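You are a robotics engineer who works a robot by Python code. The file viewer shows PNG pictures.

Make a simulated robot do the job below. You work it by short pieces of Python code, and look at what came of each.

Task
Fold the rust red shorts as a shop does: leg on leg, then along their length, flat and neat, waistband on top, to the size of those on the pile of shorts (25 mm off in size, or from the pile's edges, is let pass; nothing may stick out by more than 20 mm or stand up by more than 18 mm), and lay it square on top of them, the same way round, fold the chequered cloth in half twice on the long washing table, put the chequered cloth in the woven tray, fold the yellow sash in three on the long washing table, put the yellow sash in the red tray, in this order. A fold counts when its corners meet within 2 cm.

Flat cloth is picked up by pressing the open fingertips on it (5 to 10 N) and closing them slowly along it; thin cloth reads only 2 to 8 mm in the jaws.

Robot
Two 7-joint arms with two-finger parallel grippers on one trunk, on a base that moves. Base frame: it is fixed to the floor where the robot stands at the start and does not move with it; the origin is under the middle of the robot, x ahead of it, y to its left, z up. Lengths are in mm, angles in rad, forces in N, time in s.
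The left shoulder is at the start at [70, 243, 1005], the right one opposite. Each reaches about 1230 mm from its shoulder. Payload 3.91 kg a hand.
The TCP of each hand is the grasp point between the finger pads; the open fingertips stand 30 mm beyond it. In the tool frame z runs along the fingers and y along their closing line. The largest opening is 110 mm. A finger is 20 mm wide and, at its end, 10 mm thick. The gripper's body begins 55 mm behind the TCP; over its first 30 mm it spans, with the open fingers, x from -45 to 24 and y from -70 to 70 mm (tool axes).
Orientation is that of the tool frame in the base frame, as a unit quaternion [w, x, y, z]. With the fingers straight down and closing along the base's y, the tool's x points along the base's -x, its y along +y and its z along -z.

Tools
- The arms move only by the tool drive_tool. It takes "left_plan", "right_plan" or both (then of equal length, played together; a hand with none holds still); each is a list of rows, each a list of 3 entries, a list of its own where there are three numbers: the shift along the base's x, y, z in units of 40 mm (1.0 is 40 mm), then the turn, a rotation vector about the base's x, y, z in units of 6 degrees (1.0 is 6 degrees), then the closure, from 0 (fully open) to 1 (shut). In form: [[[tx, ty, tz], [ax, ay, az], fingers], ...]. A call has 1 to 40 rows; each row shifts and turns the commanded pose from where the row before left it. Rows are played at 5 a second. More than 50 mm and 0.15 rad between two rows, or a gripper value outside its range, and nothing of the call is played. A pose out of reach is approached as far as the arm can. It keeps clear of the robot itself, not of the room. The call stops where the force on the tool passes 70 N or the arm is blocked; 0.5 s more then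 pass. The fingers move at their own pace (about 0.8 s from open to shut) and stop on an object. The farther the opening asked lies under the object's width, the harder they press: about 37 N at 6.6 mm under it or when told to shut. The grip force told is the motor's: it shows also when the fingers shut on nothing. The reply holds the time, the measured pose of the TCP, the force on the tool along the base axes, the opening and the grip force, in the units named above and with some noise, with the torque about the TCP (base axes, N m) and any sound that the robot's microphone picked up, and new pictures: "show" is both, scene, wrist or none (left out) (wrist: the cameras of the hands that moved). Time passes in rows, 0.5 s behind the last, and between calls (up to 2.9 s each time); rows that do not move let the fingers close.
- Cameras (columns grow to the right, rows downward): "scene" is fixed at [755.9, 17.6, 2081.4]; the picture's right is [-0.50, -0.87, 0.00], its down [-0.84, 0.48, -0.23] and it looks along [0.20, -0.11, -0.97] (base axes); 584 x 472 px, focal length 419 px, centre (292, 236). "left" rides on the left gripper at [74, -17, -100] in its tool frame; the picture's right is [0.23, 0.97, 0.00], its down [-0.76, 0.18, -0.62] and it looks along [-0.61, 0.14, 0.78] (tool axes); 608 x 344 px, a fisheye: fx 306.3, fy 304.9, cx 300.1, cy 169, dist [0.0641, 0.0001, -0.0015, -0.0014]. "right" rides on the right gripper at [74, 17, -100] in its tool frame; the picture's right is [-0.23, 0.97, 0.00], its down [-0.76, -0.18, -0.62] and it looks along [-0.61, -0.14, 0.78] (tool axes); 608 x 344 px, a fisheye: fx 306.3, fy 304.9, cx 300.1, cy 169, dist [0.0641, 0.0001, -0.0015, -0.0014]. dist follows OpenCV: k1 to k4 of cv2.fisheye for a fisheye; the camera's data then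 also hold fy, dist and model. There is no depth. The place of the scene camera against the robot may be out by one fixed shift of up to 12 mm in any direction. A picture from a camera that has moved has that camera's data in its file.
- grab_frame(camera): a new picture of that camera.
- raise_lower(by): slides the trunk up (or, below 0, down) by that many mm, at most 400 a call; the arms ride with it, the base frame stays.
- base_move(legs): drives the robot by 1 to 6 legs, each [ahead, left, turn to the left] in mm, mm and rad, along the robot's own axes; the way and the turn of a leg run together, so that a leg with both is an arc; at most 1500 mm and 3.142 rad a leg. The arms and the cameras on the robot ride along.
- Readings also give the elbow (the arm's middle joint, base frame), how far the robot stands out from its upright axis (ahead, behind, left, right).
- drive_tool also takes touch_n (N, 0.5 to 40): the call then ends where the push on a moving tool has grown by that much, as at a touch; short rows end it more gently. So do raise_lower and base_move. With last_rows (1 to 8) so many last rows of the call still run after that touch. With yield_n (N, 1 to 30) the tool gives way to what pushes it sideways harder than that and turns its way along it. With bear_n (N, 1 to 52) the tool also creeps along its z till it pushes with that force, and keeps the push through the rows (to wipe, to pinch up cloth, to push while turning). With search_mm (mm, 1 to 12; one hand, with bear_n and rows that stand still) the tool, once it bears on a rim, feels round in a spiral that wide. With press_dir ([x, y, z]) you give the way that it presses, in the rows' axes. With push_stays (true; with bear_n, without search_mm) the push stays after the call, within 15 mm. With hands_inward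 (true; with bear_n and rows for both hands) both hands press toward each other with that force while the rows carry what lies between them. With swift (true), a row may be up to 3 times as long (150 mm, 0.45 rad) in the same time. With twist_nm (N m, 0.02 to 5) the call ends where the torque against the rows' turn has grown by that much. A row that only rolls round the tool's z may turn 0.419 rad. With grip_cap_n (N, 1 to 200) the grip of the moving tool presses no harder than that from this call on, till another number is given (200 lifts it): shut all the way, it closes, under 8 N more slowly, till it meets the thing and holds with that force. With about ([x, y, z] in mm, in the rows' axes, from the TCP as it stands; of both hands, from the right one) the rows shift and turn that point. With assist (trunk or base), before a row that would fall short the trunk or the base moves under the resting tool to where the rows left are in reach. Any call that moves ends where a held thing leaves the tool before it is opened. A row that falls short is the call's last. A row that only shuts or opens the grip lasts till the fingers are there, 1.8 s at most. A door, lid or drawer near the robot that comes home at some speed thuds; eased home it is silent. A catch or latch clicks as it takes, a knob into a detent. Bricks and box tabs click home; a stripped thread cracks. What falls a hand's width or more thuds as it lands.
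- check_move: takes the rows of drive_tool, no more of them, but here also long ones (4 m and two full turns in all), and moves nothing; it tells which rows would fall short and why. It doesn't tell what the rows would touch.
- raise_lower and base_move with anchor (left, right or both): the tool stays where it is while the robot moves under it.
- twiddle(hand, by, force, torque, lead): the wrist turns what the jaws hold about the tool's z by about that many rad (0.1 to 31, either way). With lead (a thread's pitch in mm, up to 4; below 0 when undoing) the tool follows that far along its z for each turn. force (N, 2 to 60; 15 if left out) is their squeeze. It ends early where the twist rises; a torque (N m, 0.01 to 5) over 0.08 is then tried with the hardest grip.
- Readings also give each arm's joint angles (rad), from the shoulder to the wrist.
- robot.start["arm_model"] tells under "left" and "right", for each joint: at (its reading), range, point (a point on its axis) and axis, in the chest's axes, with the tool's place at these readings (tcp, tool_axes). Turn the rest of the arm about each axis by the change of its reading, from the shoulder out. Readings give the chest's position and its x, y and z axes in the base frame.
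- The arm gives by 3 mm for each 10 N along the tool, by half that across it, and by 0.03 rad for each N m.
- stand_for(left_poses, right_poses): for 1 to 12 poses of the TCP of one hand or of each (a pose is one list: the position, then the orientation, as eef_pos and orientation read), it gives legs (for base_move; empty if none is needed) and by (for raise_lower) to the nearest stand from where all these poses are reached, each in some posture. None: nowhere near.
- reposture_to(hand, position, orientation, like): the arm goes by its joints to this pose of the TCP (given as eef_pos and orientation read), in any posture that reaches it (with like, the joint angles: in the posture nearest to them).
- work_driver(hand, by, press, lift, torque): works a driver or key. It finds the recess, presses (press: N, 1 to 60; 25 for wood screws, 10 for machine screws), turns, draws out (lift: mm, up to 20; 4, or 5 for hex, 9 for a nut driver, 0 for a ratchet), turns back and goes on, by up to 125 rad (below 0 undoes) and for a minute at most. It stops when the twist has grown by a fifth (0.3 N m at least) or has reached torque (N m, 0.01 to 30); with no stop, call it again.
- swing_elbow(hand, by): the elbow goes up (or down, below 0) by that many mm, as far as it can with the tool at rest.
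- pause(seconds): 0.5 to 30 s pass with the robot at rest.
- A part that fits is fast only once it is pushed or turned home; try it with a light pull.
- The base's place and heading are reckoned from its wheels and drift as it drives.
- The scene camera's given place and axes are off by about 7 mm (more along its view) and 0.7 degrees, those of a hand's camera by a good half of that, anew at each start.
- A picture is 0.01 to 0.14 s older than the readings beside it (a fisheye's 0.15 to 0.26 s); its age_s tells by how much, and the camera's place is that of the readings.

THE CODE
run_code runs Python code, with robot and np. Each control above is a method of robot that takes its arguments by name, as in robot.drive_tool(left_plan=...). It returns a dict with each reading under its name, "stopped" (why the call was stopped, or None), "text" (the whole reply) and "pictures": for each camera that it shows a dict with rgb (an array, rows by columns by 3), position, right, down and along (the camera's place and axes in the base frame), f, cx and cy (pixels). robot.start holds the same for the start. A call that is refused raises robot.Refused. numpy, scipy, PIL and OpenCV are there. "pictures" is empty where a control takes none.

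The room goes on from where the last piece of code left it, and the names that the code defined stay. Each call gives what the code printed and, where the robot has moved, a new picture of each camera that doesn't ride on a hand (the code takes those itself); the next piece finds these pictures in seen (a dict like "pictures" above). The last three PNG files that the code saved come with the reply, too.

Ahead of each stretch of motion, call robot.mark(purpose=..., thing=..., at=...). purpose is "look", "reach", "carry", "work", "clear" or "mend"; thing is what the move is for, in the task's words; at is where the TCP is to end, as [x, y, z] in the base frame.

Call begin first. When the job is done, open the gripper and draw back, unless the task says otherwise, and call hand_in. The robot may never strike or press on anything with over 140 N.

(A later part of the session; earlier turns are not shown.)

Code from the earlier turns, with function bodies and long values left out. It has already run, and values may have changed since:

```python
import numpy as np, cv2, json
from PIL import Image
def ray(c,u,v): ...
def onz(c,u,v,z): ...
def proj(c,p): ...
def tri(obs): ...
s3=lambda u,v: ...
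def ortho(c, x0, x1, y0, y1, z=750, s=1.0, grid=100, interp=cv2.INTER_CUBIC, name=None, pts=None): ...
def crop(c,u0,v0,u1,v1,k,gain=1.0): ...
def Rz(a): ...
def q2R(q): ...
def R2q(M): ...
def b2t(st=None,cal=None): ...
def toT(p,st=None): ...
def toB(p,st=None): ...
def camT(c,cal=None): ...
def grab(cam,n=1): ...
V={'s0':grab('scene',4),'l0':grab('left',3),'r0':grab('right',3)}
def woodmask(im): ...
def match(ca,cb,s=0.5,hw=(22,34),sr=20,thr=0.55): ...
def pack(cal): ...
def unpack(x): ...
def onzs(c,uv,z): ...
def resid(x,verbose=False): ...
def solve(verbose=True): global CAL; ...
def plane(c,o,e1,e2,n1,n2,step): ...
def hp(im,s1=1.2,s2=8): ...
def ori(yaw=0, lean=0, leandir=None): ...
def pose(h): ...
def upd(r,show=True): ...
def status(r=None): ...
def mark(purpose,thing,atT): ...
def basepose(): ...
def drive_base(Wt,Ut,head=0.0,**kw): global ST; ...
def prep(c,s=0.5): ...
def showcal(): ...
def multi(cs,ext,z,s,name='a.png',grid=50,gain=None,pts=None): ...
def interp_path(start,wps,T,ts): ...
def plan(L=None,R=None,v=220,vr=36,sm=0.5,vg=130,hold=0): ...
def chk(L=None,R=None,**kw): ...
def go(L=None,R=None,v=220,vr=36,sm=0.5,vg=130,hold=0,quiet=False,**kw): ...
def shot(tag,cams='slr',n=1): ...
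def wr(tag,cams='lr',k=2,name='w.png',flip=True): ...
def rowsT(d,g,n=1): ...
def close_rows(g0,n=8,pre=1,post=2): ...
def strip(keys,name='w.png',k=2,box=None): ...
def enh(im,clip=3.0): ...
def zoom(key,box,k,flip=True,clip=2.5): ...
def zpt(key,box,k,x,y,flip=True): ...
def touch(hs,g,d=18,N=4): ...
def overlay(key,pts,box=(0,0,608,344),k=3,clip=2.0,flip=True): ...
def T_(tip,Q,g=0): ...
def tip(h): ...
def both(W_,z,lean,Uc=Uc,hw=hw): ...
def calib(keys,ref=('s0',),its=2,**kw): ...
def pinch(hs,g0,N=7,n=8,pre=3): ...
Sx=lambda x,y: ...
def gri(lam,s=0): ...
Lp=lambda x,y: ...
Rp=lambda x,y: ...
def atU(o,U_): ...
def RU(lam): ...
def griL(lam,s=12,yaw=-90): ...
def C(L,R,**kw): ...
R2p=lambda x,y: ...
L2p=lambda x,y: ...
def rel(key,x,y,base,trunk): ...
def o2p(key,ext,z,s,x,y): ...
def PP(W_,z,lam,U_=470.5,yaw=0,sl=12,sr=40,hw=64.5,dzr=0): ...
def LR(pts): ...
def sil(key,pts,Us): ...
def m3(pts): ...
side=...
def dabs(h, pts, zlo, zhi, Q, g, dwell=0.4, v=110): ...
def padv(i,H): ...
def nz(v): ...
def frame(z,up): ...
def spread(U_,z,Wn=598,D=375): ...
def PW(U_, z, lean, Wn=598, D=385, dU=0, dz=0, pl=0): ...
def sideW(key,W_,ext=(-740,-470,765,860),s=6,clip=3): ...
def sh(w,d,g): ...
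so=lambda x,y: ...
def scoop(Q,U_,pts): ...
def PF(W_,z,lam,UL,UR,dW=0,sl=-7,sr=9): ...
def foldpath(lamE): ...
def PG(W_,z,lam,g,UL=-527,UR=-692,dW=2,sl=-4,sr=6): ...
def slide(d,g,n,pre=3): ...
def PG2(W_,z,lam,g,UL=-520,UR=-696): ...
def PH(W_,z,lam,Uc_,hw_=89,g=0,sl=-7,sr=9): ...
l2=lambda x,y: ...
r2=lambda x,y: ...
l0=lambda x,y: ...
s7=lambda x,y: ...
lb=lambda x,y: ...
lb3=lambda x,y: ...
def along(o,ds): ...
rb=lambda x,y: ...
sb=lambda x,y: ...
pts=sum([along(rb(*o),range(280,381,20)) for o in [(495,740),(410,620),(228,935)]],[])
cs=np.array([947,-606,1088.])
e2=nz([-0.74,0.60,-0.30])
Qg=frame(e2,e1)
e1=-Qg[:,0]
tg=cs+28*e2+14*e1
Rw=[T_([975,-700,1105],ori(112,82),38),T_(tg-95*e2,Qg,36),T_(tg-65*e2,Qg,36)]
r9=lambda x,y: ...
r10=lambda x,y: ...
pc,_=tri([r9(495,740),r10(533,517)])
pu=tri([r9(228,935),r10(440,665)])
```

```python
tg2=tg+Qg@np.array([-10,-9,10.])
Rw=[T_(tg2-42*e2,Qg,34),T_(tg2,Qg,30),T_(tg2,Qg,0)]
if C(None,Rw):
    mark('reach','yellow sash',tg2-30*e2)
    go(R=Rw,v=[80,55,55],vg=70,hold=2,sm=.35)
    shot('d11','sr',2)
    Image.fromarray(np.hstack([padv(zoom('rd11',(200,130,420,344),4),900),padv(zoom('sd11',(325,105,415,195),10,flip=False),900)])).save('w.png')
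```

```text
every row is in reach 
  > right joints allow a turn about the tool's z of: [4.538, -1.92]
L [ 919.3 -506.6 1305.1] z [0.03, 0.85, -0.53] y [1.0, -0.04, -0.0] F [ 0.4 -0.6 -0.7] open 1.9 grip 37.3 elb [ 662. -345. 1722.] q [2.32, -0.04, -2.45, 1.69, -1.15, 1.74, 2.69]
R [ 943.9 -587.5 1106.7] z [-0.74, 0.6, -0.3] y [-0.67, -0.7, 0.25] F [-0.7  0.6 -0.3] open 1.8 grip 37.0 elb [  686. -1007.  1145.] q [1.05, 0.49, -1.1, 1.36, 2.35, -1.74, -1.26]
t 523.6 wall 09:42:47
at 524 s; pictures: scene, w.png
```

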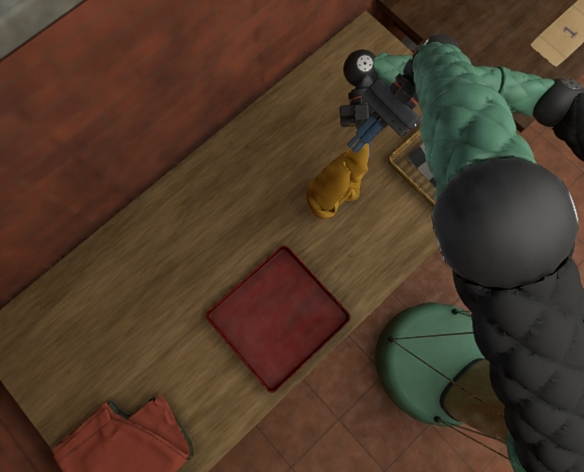

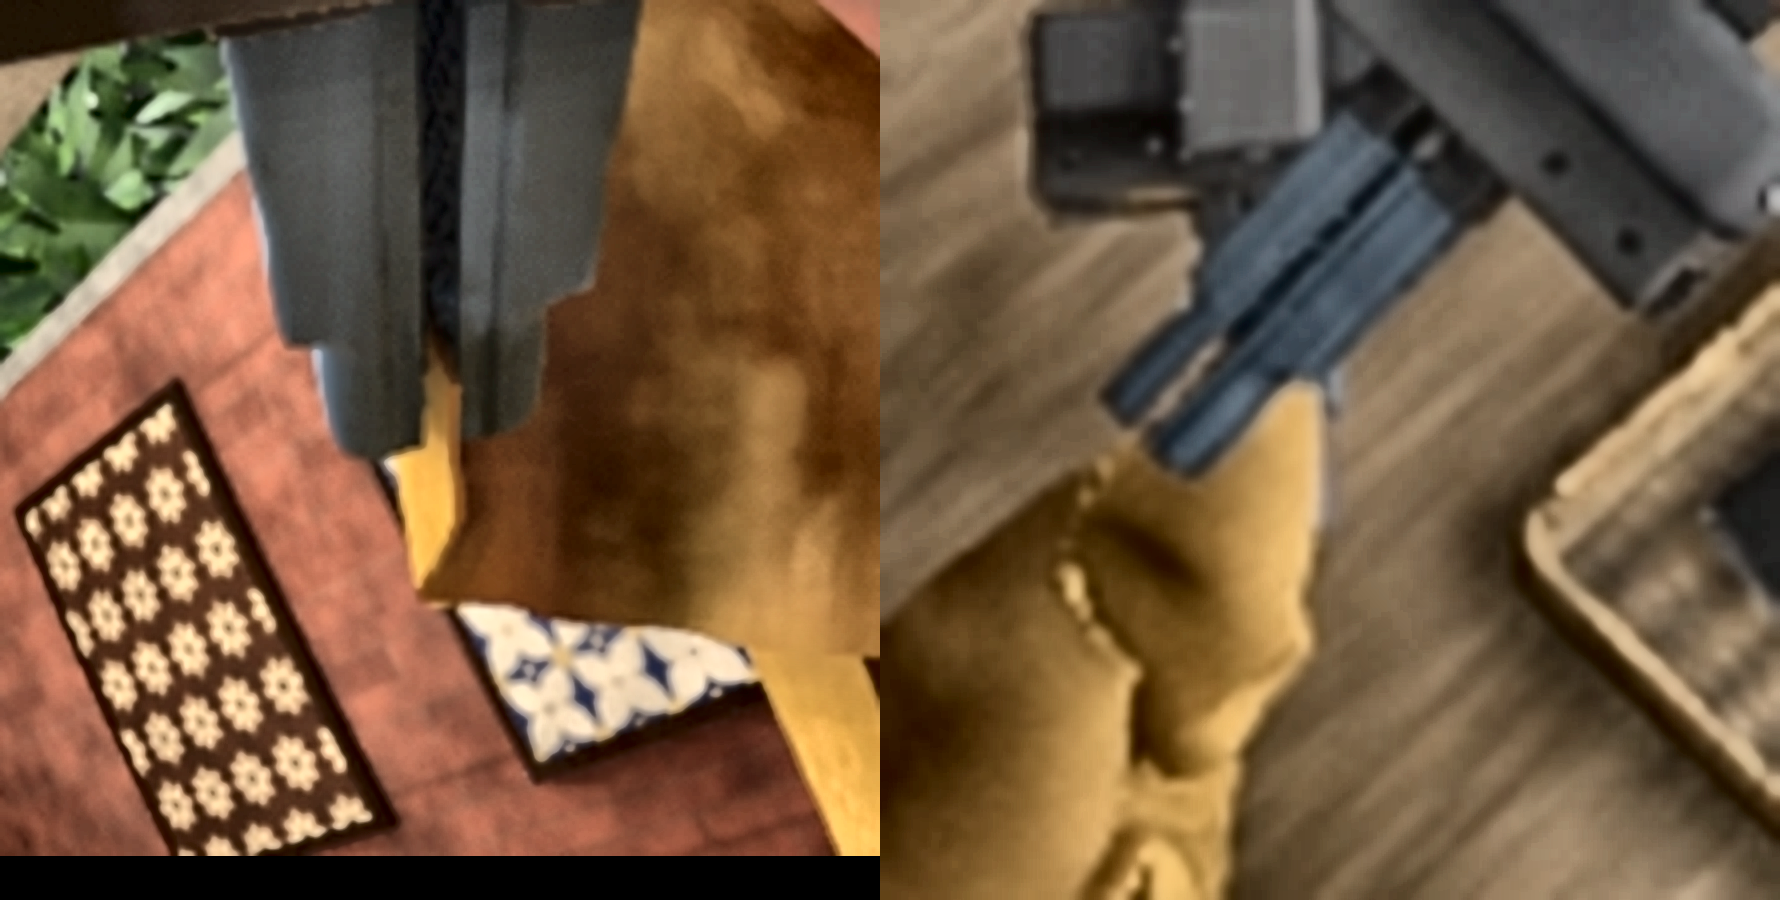

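```python
def PS(W_,z,lam,Uc_=-533,hw_=105,g=0,sl=-3,sr=3,dW=0): return T_([W_,Uc_+hw_,z],griL(lam,sl),g),T_([W_+dW,Uc_-hw_,z],gri(lam,sr),g)
Lw=[T_([905,-465,1310],ori(-91,-35)),T_([870,-440,1350],ori(-90,-10)),PS(800,1460,12,hw_=102)[0]]
Rw=[T_([905,-610,1190],ori(122,50)),T_([872,-630,1310],ori(102,18)),PS(800,1460,12,hw_=102)[1]]
for a,b in zip(Lw,Rw): print(np.linalg.norm((a[0]+30*a[1][:,2])-(b[0]+30*b[1][:,2])))
C(Lw,Rw)
multi([V[x] for x in ['lc8','lc10','rc15']],(-900,700,-1300,400),0,0.38,grid=200)
multi([V[x] for x in ['rc29','rc26','lc26']],(-900,700,-1300,400),0,0.38,grid=200,name='b.png')
```

```text
188.2153022471871
194.17517864031953
204.0
    every row is in reach
at 524 s; pictures: scene, a.png, b.png
```

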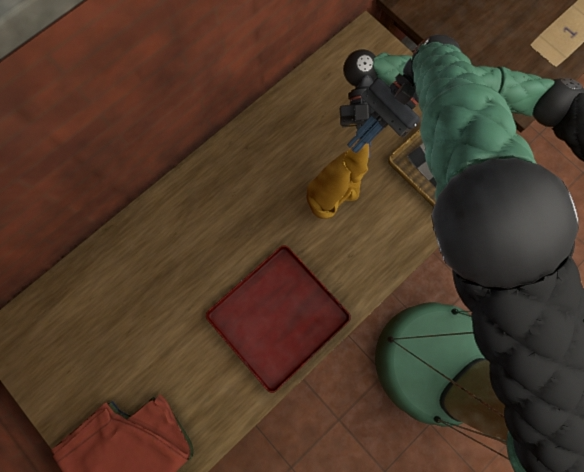

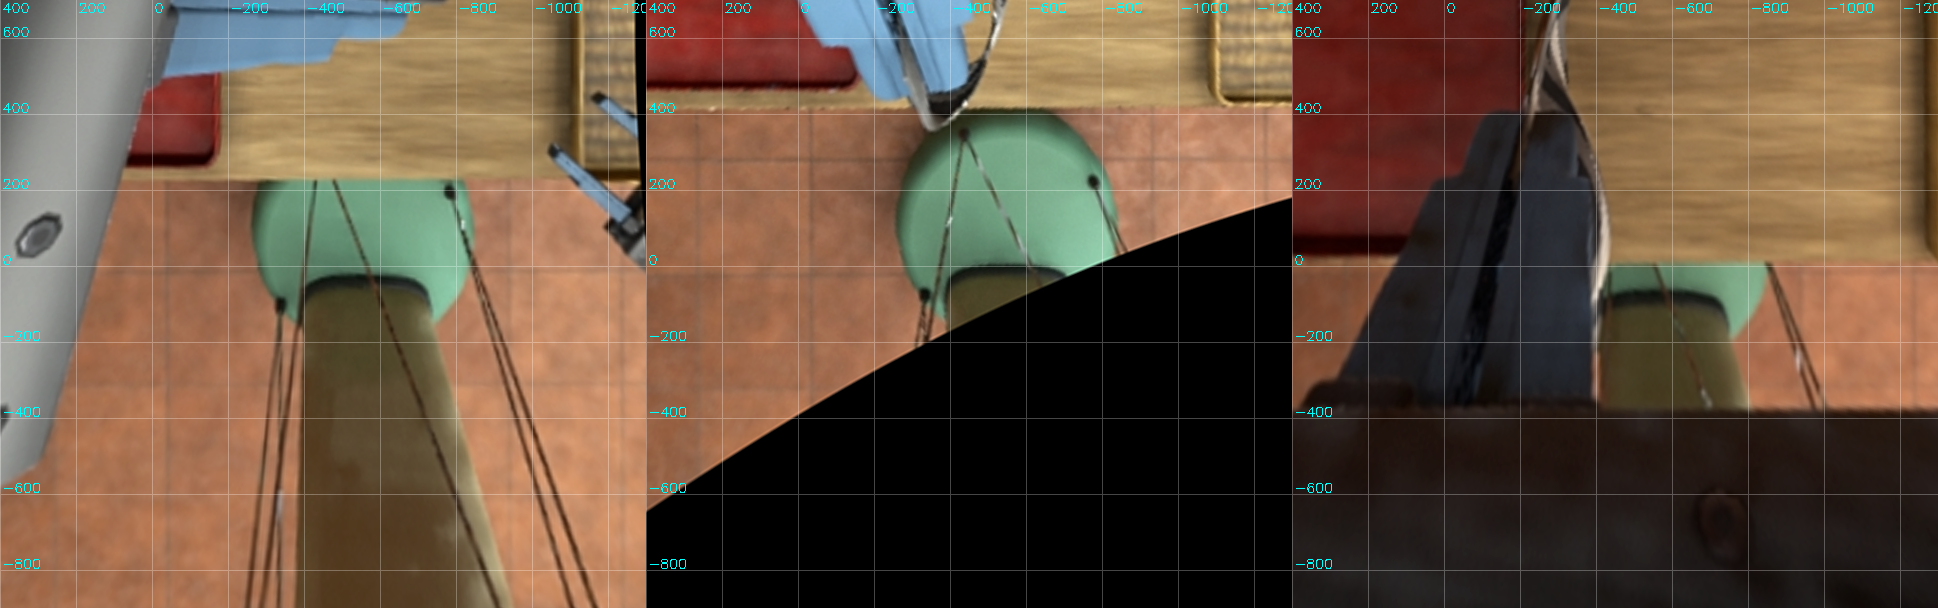

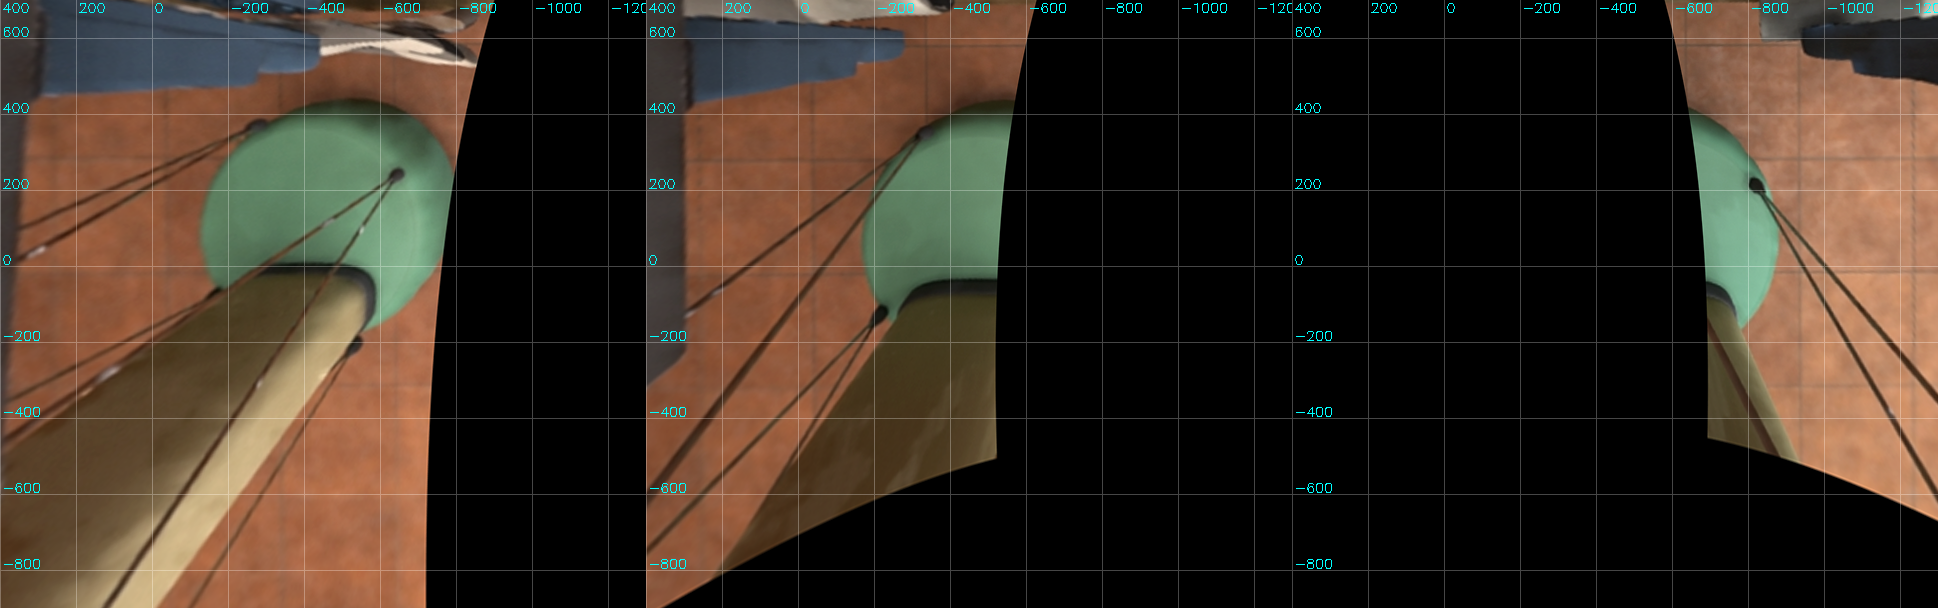

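```python
Lw=[T_([905,-475,1310],ori(-91,-35)),T_([865,-490,1355],ori(-90,-10)),PS(775,1460,10,-610,hw_=103)[0]]
Rw=[T_([905,-620,1190],ori(122,50)),T_([867,-680,1315],ori(102,18)),PS(775,1460,10,-610,hw_=103)[1]]
if C(Lw,Rw):
    mark('work','yellow sash',Rw[-1][0])
    go(Lw,Rw,v=150,vr=38,sm=.7)
    shot('d12','slr',1); wr('d12','lr',2)
```

```text
every row is in reach 
  > left joints allow a turn about the tool's z of: [6.109, -0.524]
  > right joints allow a turn about the tool's z of: [3.316, -2.793]
L [ 768.9 -503.9 1487.8] z [0.18, -0.05, -0.98] y [0.98, 0.01, 0.18] F [-0.5 -0.9 -0.7] open 1.9 grip 37.8 elb [ 522.  -44. 1768.] q [2.58, 0.55, -2.07, 2.07, -0.94, 1.23, 2.82]
R [ 771.3 -712.  1486.5] z [0.17, 0.06, -0.98] y [-0.98, -0.0, -0.17] F [-0.2 -0.3  0.2] open 1.8 grip 36.8 elb [  603. -1169.  1498.] q [1.87, 0.86, -1.25, 2.13, 1.87, -1.82, -0.25]
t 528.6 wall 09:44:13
at 530 s; pictures: scene, w.png
```

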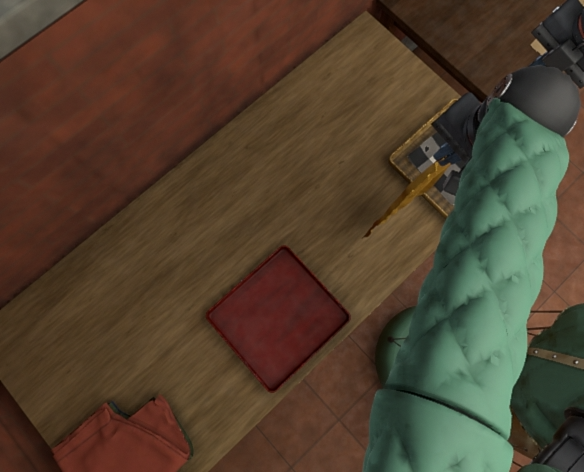

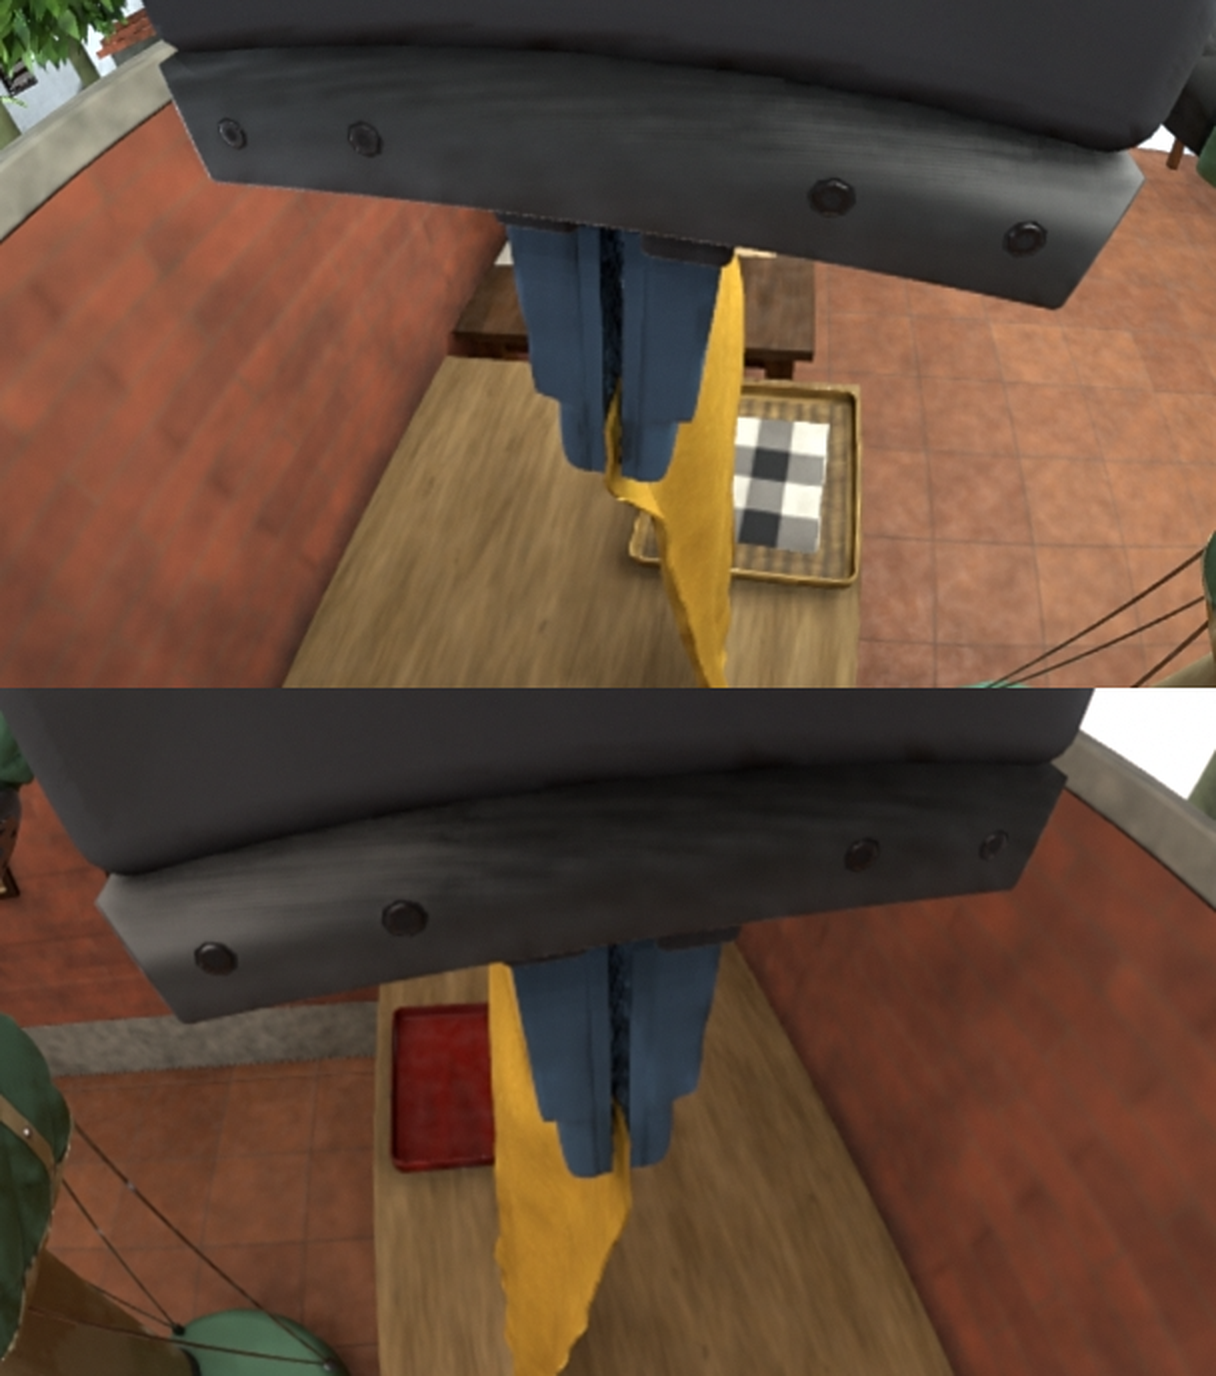

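```python
o=zpt('sd12',(0,0),1,366,237,False)
for z in (820,850,880): print(onz(*o,z))
mark('carry','yellow sash',[586,-618,1487])
drive_base(-10,-450,0.0)
shot('d13','slr',1); wr('d13','lr',2)
try: calib(['ld13','rd13'],ref=('s0',))
except Exception as e: print(e)
print(tip('left'),tip('right'))
```

```text
[ 783.7 -507.3  820. ]
[ 782.6 -498.7  850. ]
[ 781.5 -490.   880. ]
L [ 572.7 -407.  1488.9] z [0.18, -0.05, -0.98] y [0.98, 0.01, 0.18] F [ 0.  -0.8 -0.4] open 1.9 grip 37.0 elb [ 324.   52. 1765.] q [2.58, 0.56, -2.07, 2.07, -0.94, 1.23, 2.82]
R [ 576.4 -614.9 1486.9] z [0.17, 0.05, -0.98] y [-0.98, -0.01, -0.17] F [ 0.4 -1.   0.2] open 1.8 grip 36.9 elb [  414. -1078.  1495.] q [1.87, 0.86, -1.25, 2.13, 1.87, -1.82, -0.25]
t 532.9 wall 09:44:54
base (np.float64(-20.380257129222002), np.float64(-446.888637320386), np.float64(-0.0016944115335117416))
ld13 s0 94 [ 0.1 -0.1] [0.6 1.2]
rd13 s0 85 [-0.1  0.1] [0.3 1.7]
stand [1.6894, 3.1895, -0.0063] z 779.2
[ 581.2 -413.6 1459.4] [ 584.8 -618.4 1457.4]
at 535 s; pictures: scene, w.png
```

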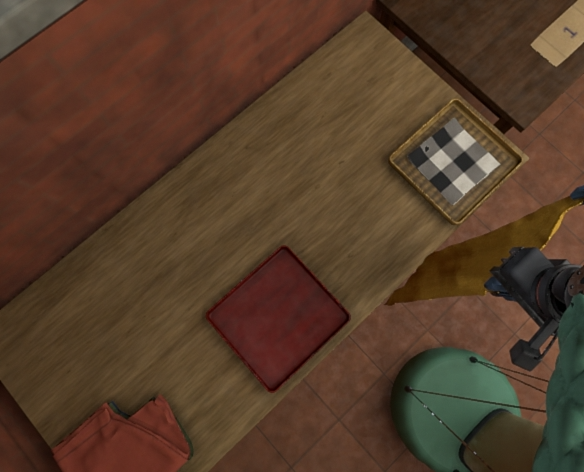

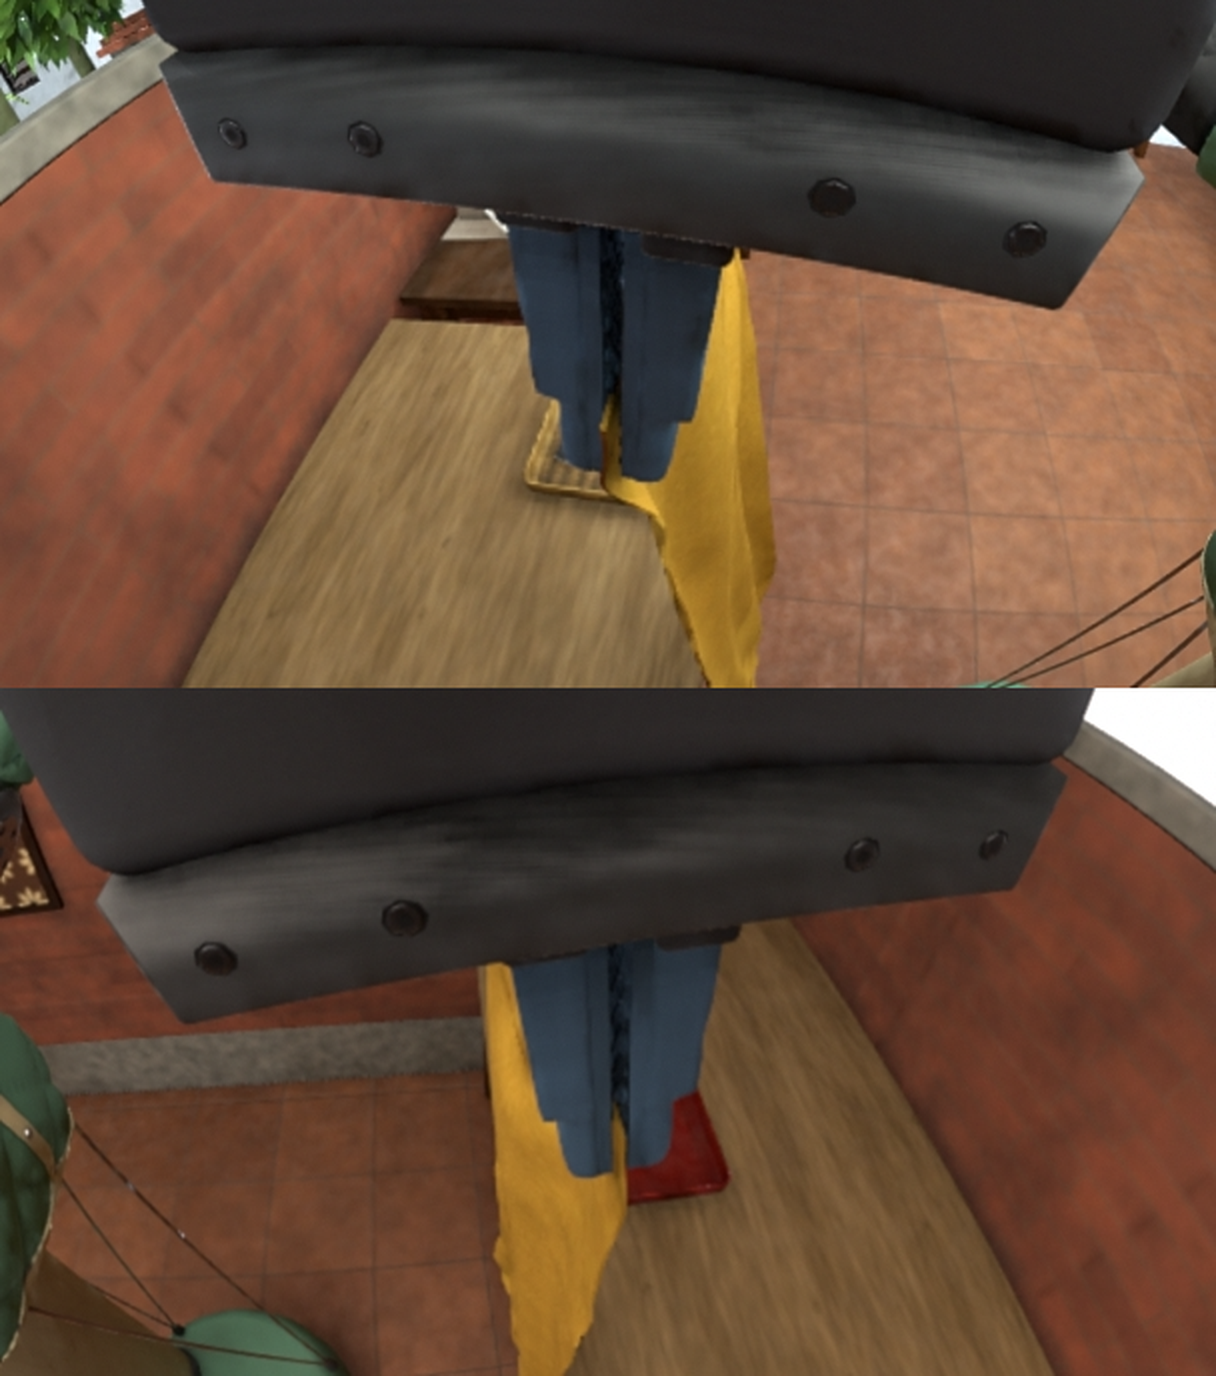

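```python
k=dict(hw_=105)
A_=[PS(578,1335,6,-530,**k),PS(700,1308,2,**k),PS(830,1230,0,**k),PS(925,1150,0,**k)]
B_=[PS(985,1105,4,**k),PS(1012,1020,8,**k),PS(1018,945,10,**k),PS(975,915,20,**k),PS(915,870,30,**k),PS(865,825,40,**k),PS(822,800,42,**k),PS(770,803,42,**k)]
if C(*LR(A_+B_)):
    mark('work','yellow sash',A_[-1][1][0])
    go(*LR(A_),v=[130,150,150,130],sm=.6)
    shot('d14','slr',2); wr('d14','lr',2)
    multi([V['sd14'],V['ld14'],V['rd14']],(540,1060,-760,-300),781,1.4)
```

```text
left hand would fall short: row 27 (row 27: joint 5, 7 at its end (1 is at the shoulder); short by 14.0 mm and 0.017 rad; another posture of the arm reaches the last pose [ 759.6 -426.4  824.7]
at 536 s; pictures: scene
```

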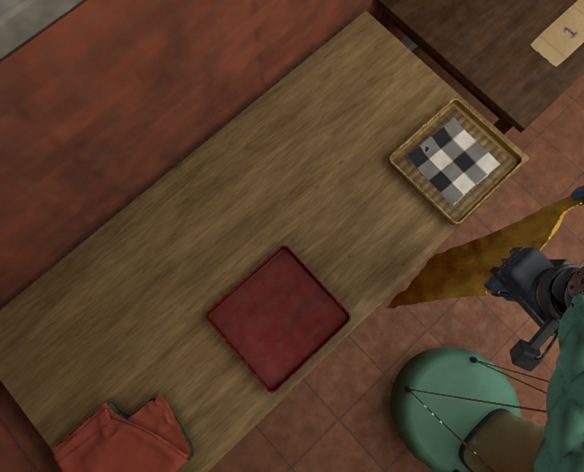

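```python
def Bpath(lamE,sl):
    k=dict(hw_=105,sl=sl)
    return [PS(985,1105,4,hw_=105),PS(1012,1020,8,hw_=105),PS(1018,945,10,**k),PS(975,915,lamE*.45,**k),PS(915,870,lamE*.7,**k),PS(865,825,lamE*.95,**k),PS(822,800,lamE,**k),PS(775,806,lamE,**k),PS(740,860,lamE,**k)]
for lamE,sl in [(42,-12),(42,8),(34,-3),(34,-12),(34,8),(28,-3)]:
    print(lamE,sl); C(*LR(A_+Bpath(lamE,sl)))
```

```text
42 -12
    every row is in reach 
42 8
    left hand would fall short: row 26 (row 26: joint 5, 7 at its end (1 is at the shoulder); short by 13.0 mm and 0.017 rad; another posture of the arm reaches the last pose [ 770.  -432.2  835. ]
34 -3
    every row is in reach 
34 -12
    every row is in reach 
34 8
    every row is in reach 
28 -3
    every row is in reach
at 536 s; pictures: scene
```

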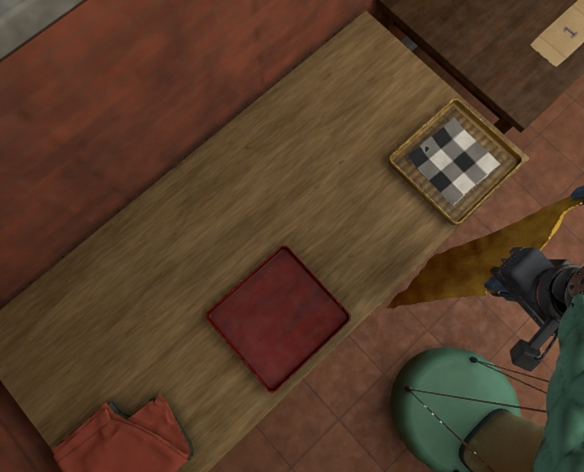

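```python
mark('work','yellow sash',A_[-1][1][0])
go(*LR(A_),v=[130,150,150,130],sm=.6)
shot('d14','slr',2); wr('d14','lr',2)
multi([V['sd14'],V['ld14'],V['rd14']],(540,1060,-760,-300),781,1.4)
```

```text
> left joints allow a turn about the tool's z of: [5.411, -0.873]
  > right joints allow a turn about the tool's z of: [3.84, -2.094]
L [ 924.9 -428.3 1179.3] z [-0.0, -0.06, -1.0] y [1.0, -0.01, -0.0] F [ 0.1 -0.8 -0.1] open 1.9 grip 37.3 elb [ 559.  -95. 1545.] q [1.94, 0.27, -2.2, 1.29, -1.02, 1.16, 2.37]
R [ 927.4 -642.4 1180.9] z [0.0, 0.05, -1.0] y [-1.0, -0.0, -0.0] F [-0.1  0.1 -0.1] open 1.8 grip 37.3 elb [ 524. -968. 1354.] q [1.53, 0.6, -1.48, 1.37, 1.55, -1.58, -0.81]
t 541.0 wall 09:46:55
at 542 s; pictures: scene, w.png, a.png
```

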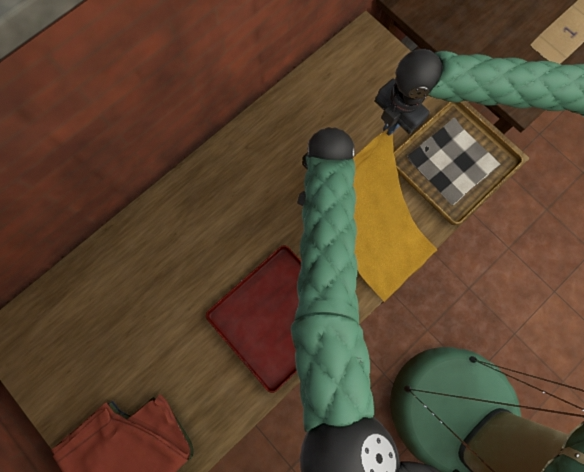

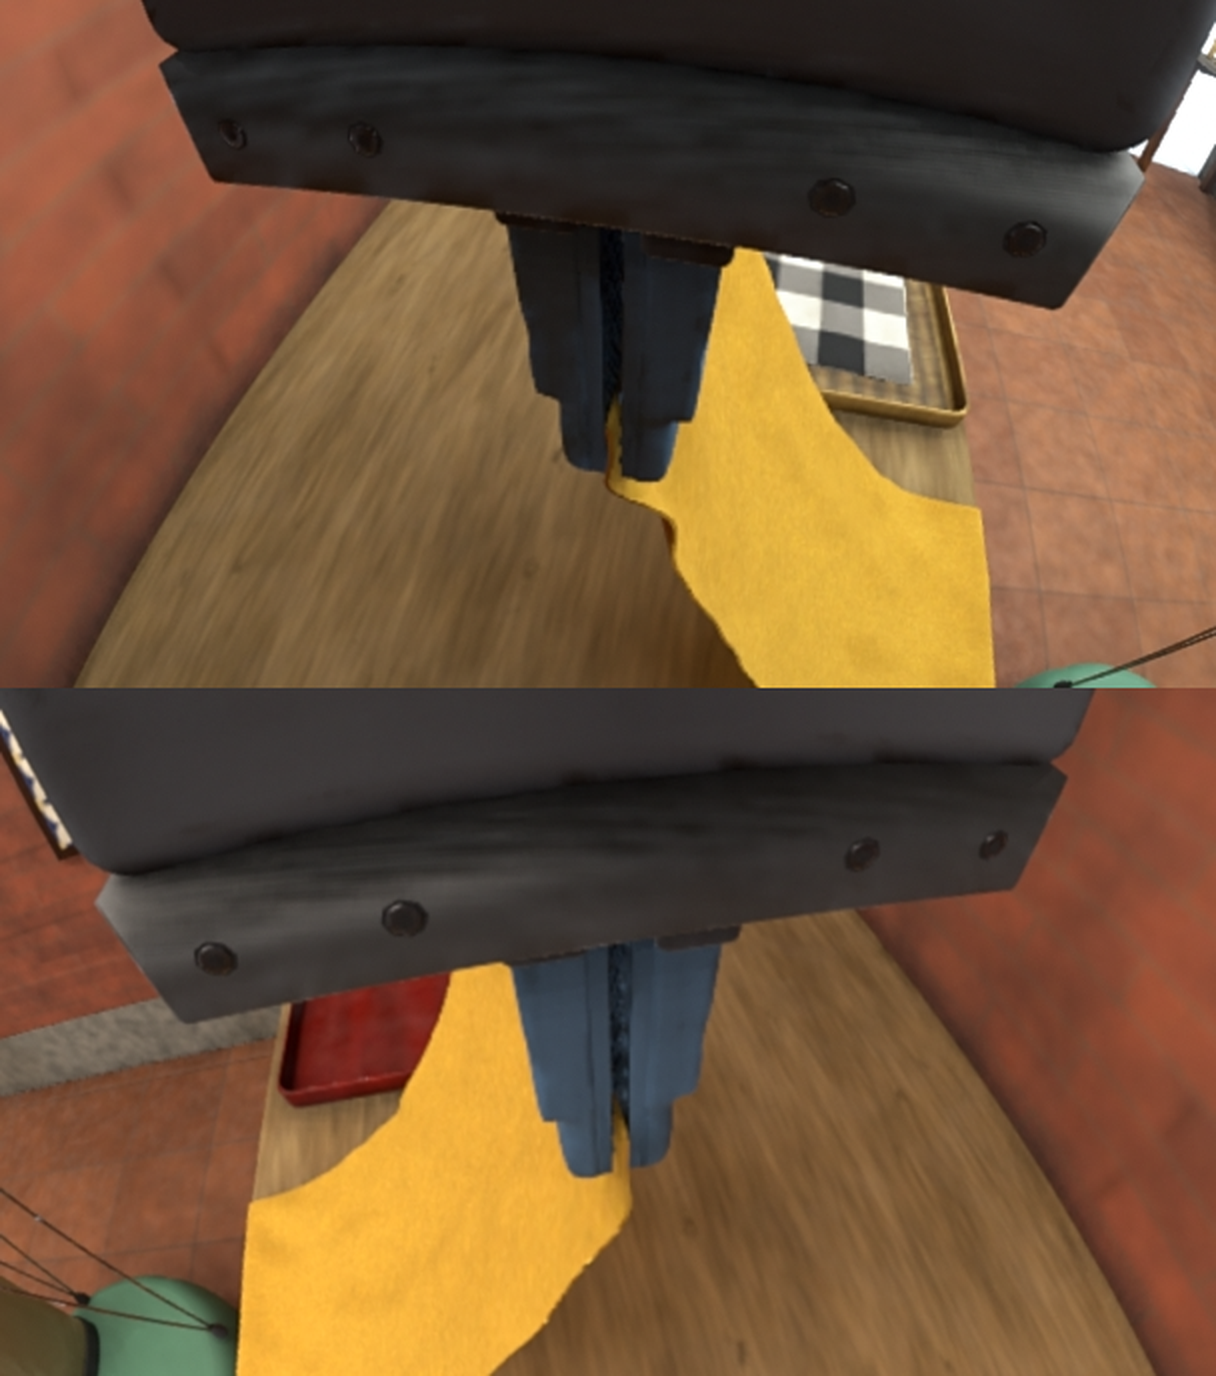

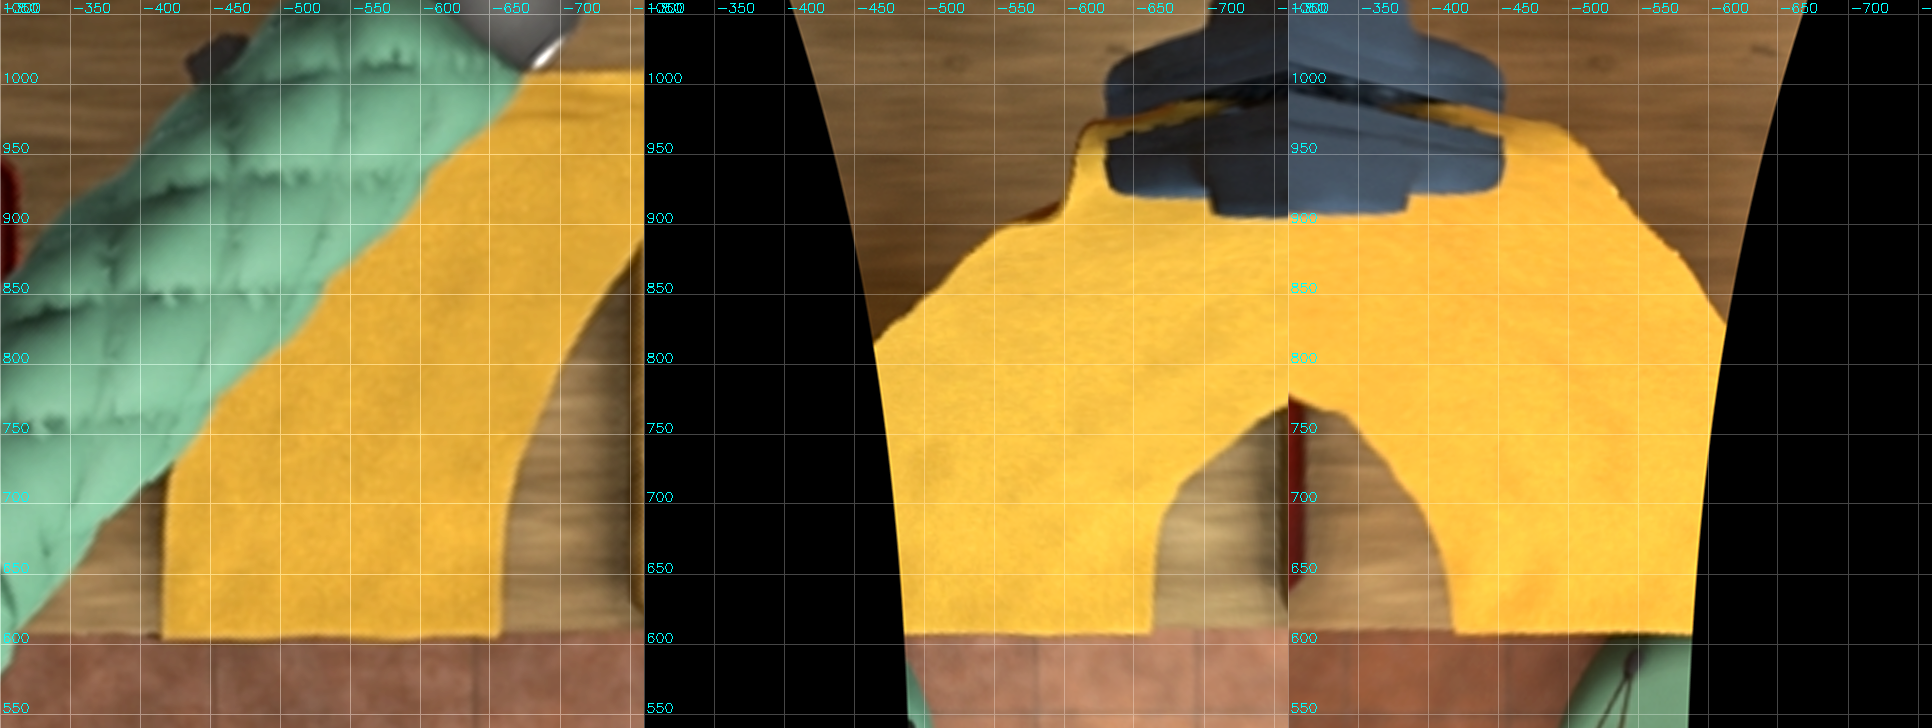

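```python
Image.fromarray(np.hstack([padv(zoom('sd13',(370,235,460,320),10,False,2),900),padv(zoom('sd14',(365,230,455,315),10,False,2),900)])).save('w.png')
Image.fromarray(np.hstack([padv(zoom('ld14',(420,230,520,344),7,True,2),800),padv(zoom('rd14',(100,230,200,344),7,True,2),800)])).save('a.png')
```

```text
at 542 s; pictures: w.png, a.png
```

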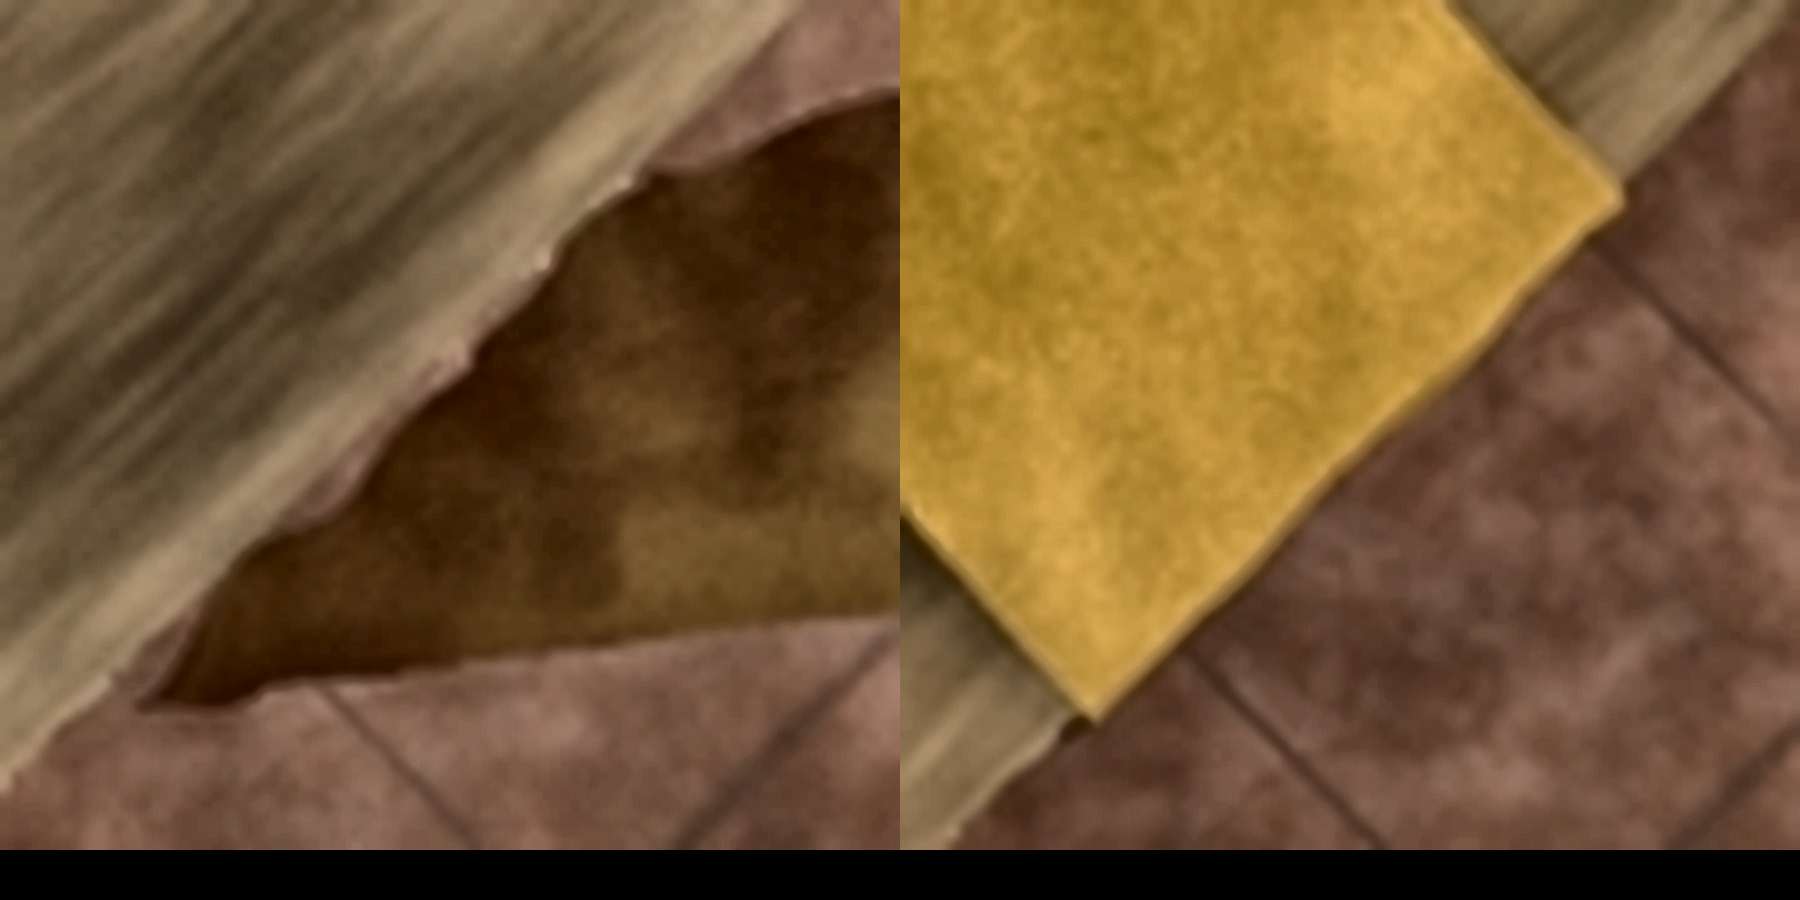

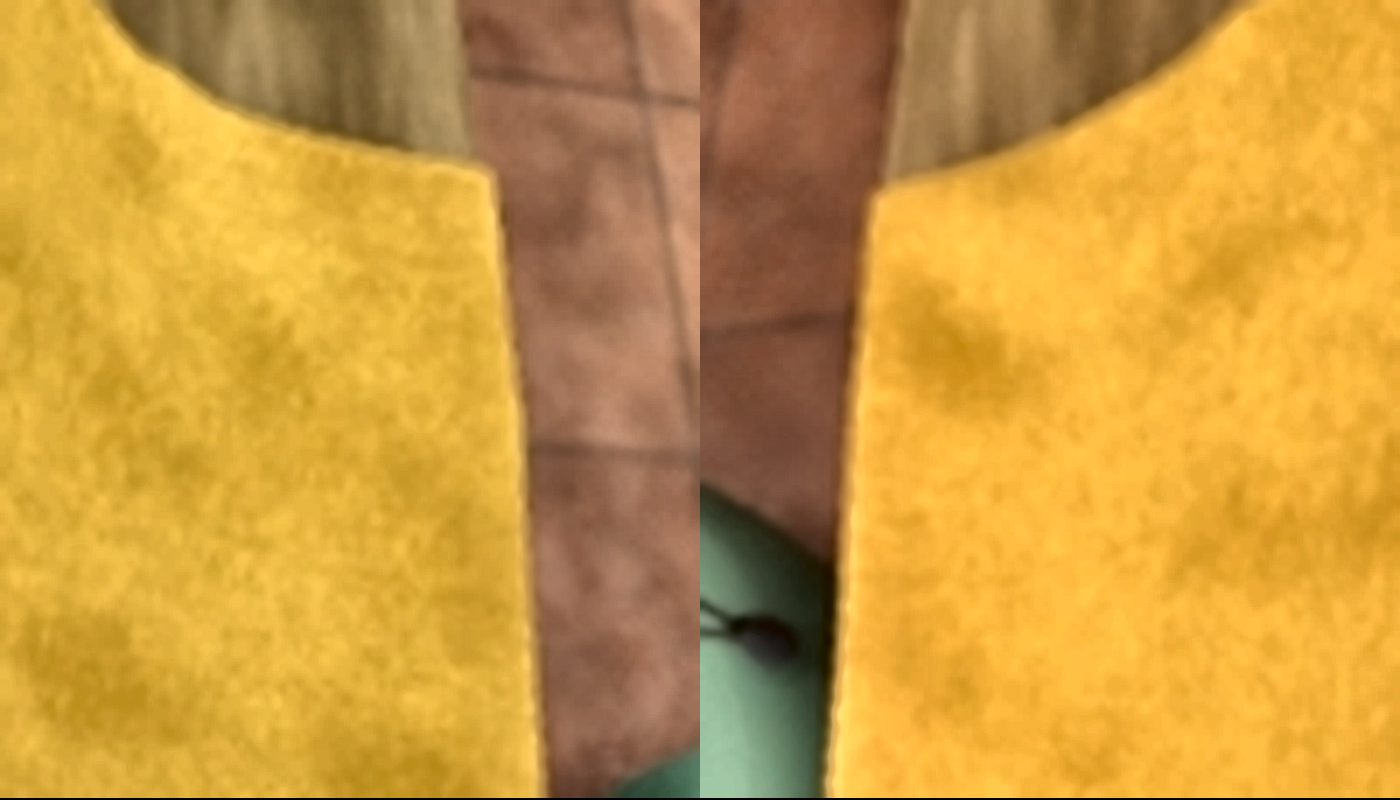

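```python
s13=lambda x,y:zpt('sd13',(370,235),10,x,y,False)
for z in (800,830,860,890): 
    a,b=onz(*s13(138,710),z),onz(*s13(650,172),z); print(z,a,b,np.linalg.norm(a-b))
s14=lambda x,y:zpt('sd14',(365,230),10,x-900,y,False)
print(onz(*s14(1097,722),781),onz(*s14(1625,200),781))
for z in (720,735,750,765): print(onz(*s14(1060,742),z))
# edge profiles: right long edge from scene + left cam, on plane U=const
def edge_pts(key,U_,zs):
    return None
Image.fromarray(np.hstack([side('ld14',-656,ext=(580,960,760,1190),s=2.4),side('rd14',-415,ext=(580,960,760,1190),s=2.4)])).save('w.png')
```

```text
800 [ 597.8 -402.4  800. ] [ 606.8 -637.9  800. ] 235.62153794067098
830 [ 601.  -396.4  830. ] [ 609.9 -626.4  830. ] 230.10718950975215
860 [ 604.3 -390.4  860. ] [ 612.9 -614.8  860. ] 224.59284107883306
890 [ 607.5 -384.4  890. ] [ 616.  -603.3  890. ] 219.0784926479143
[ 602.  -416.5  781. ] [ 604.4 -656.2  781. ]
[ 599.2 -415.8  720. ]
[ 600.7 -412.9  735. ]
[ 602.2 -409.9  750. ]
[ 603.8 -406.9  765. ]
at 542 s; pictures: w.png
```

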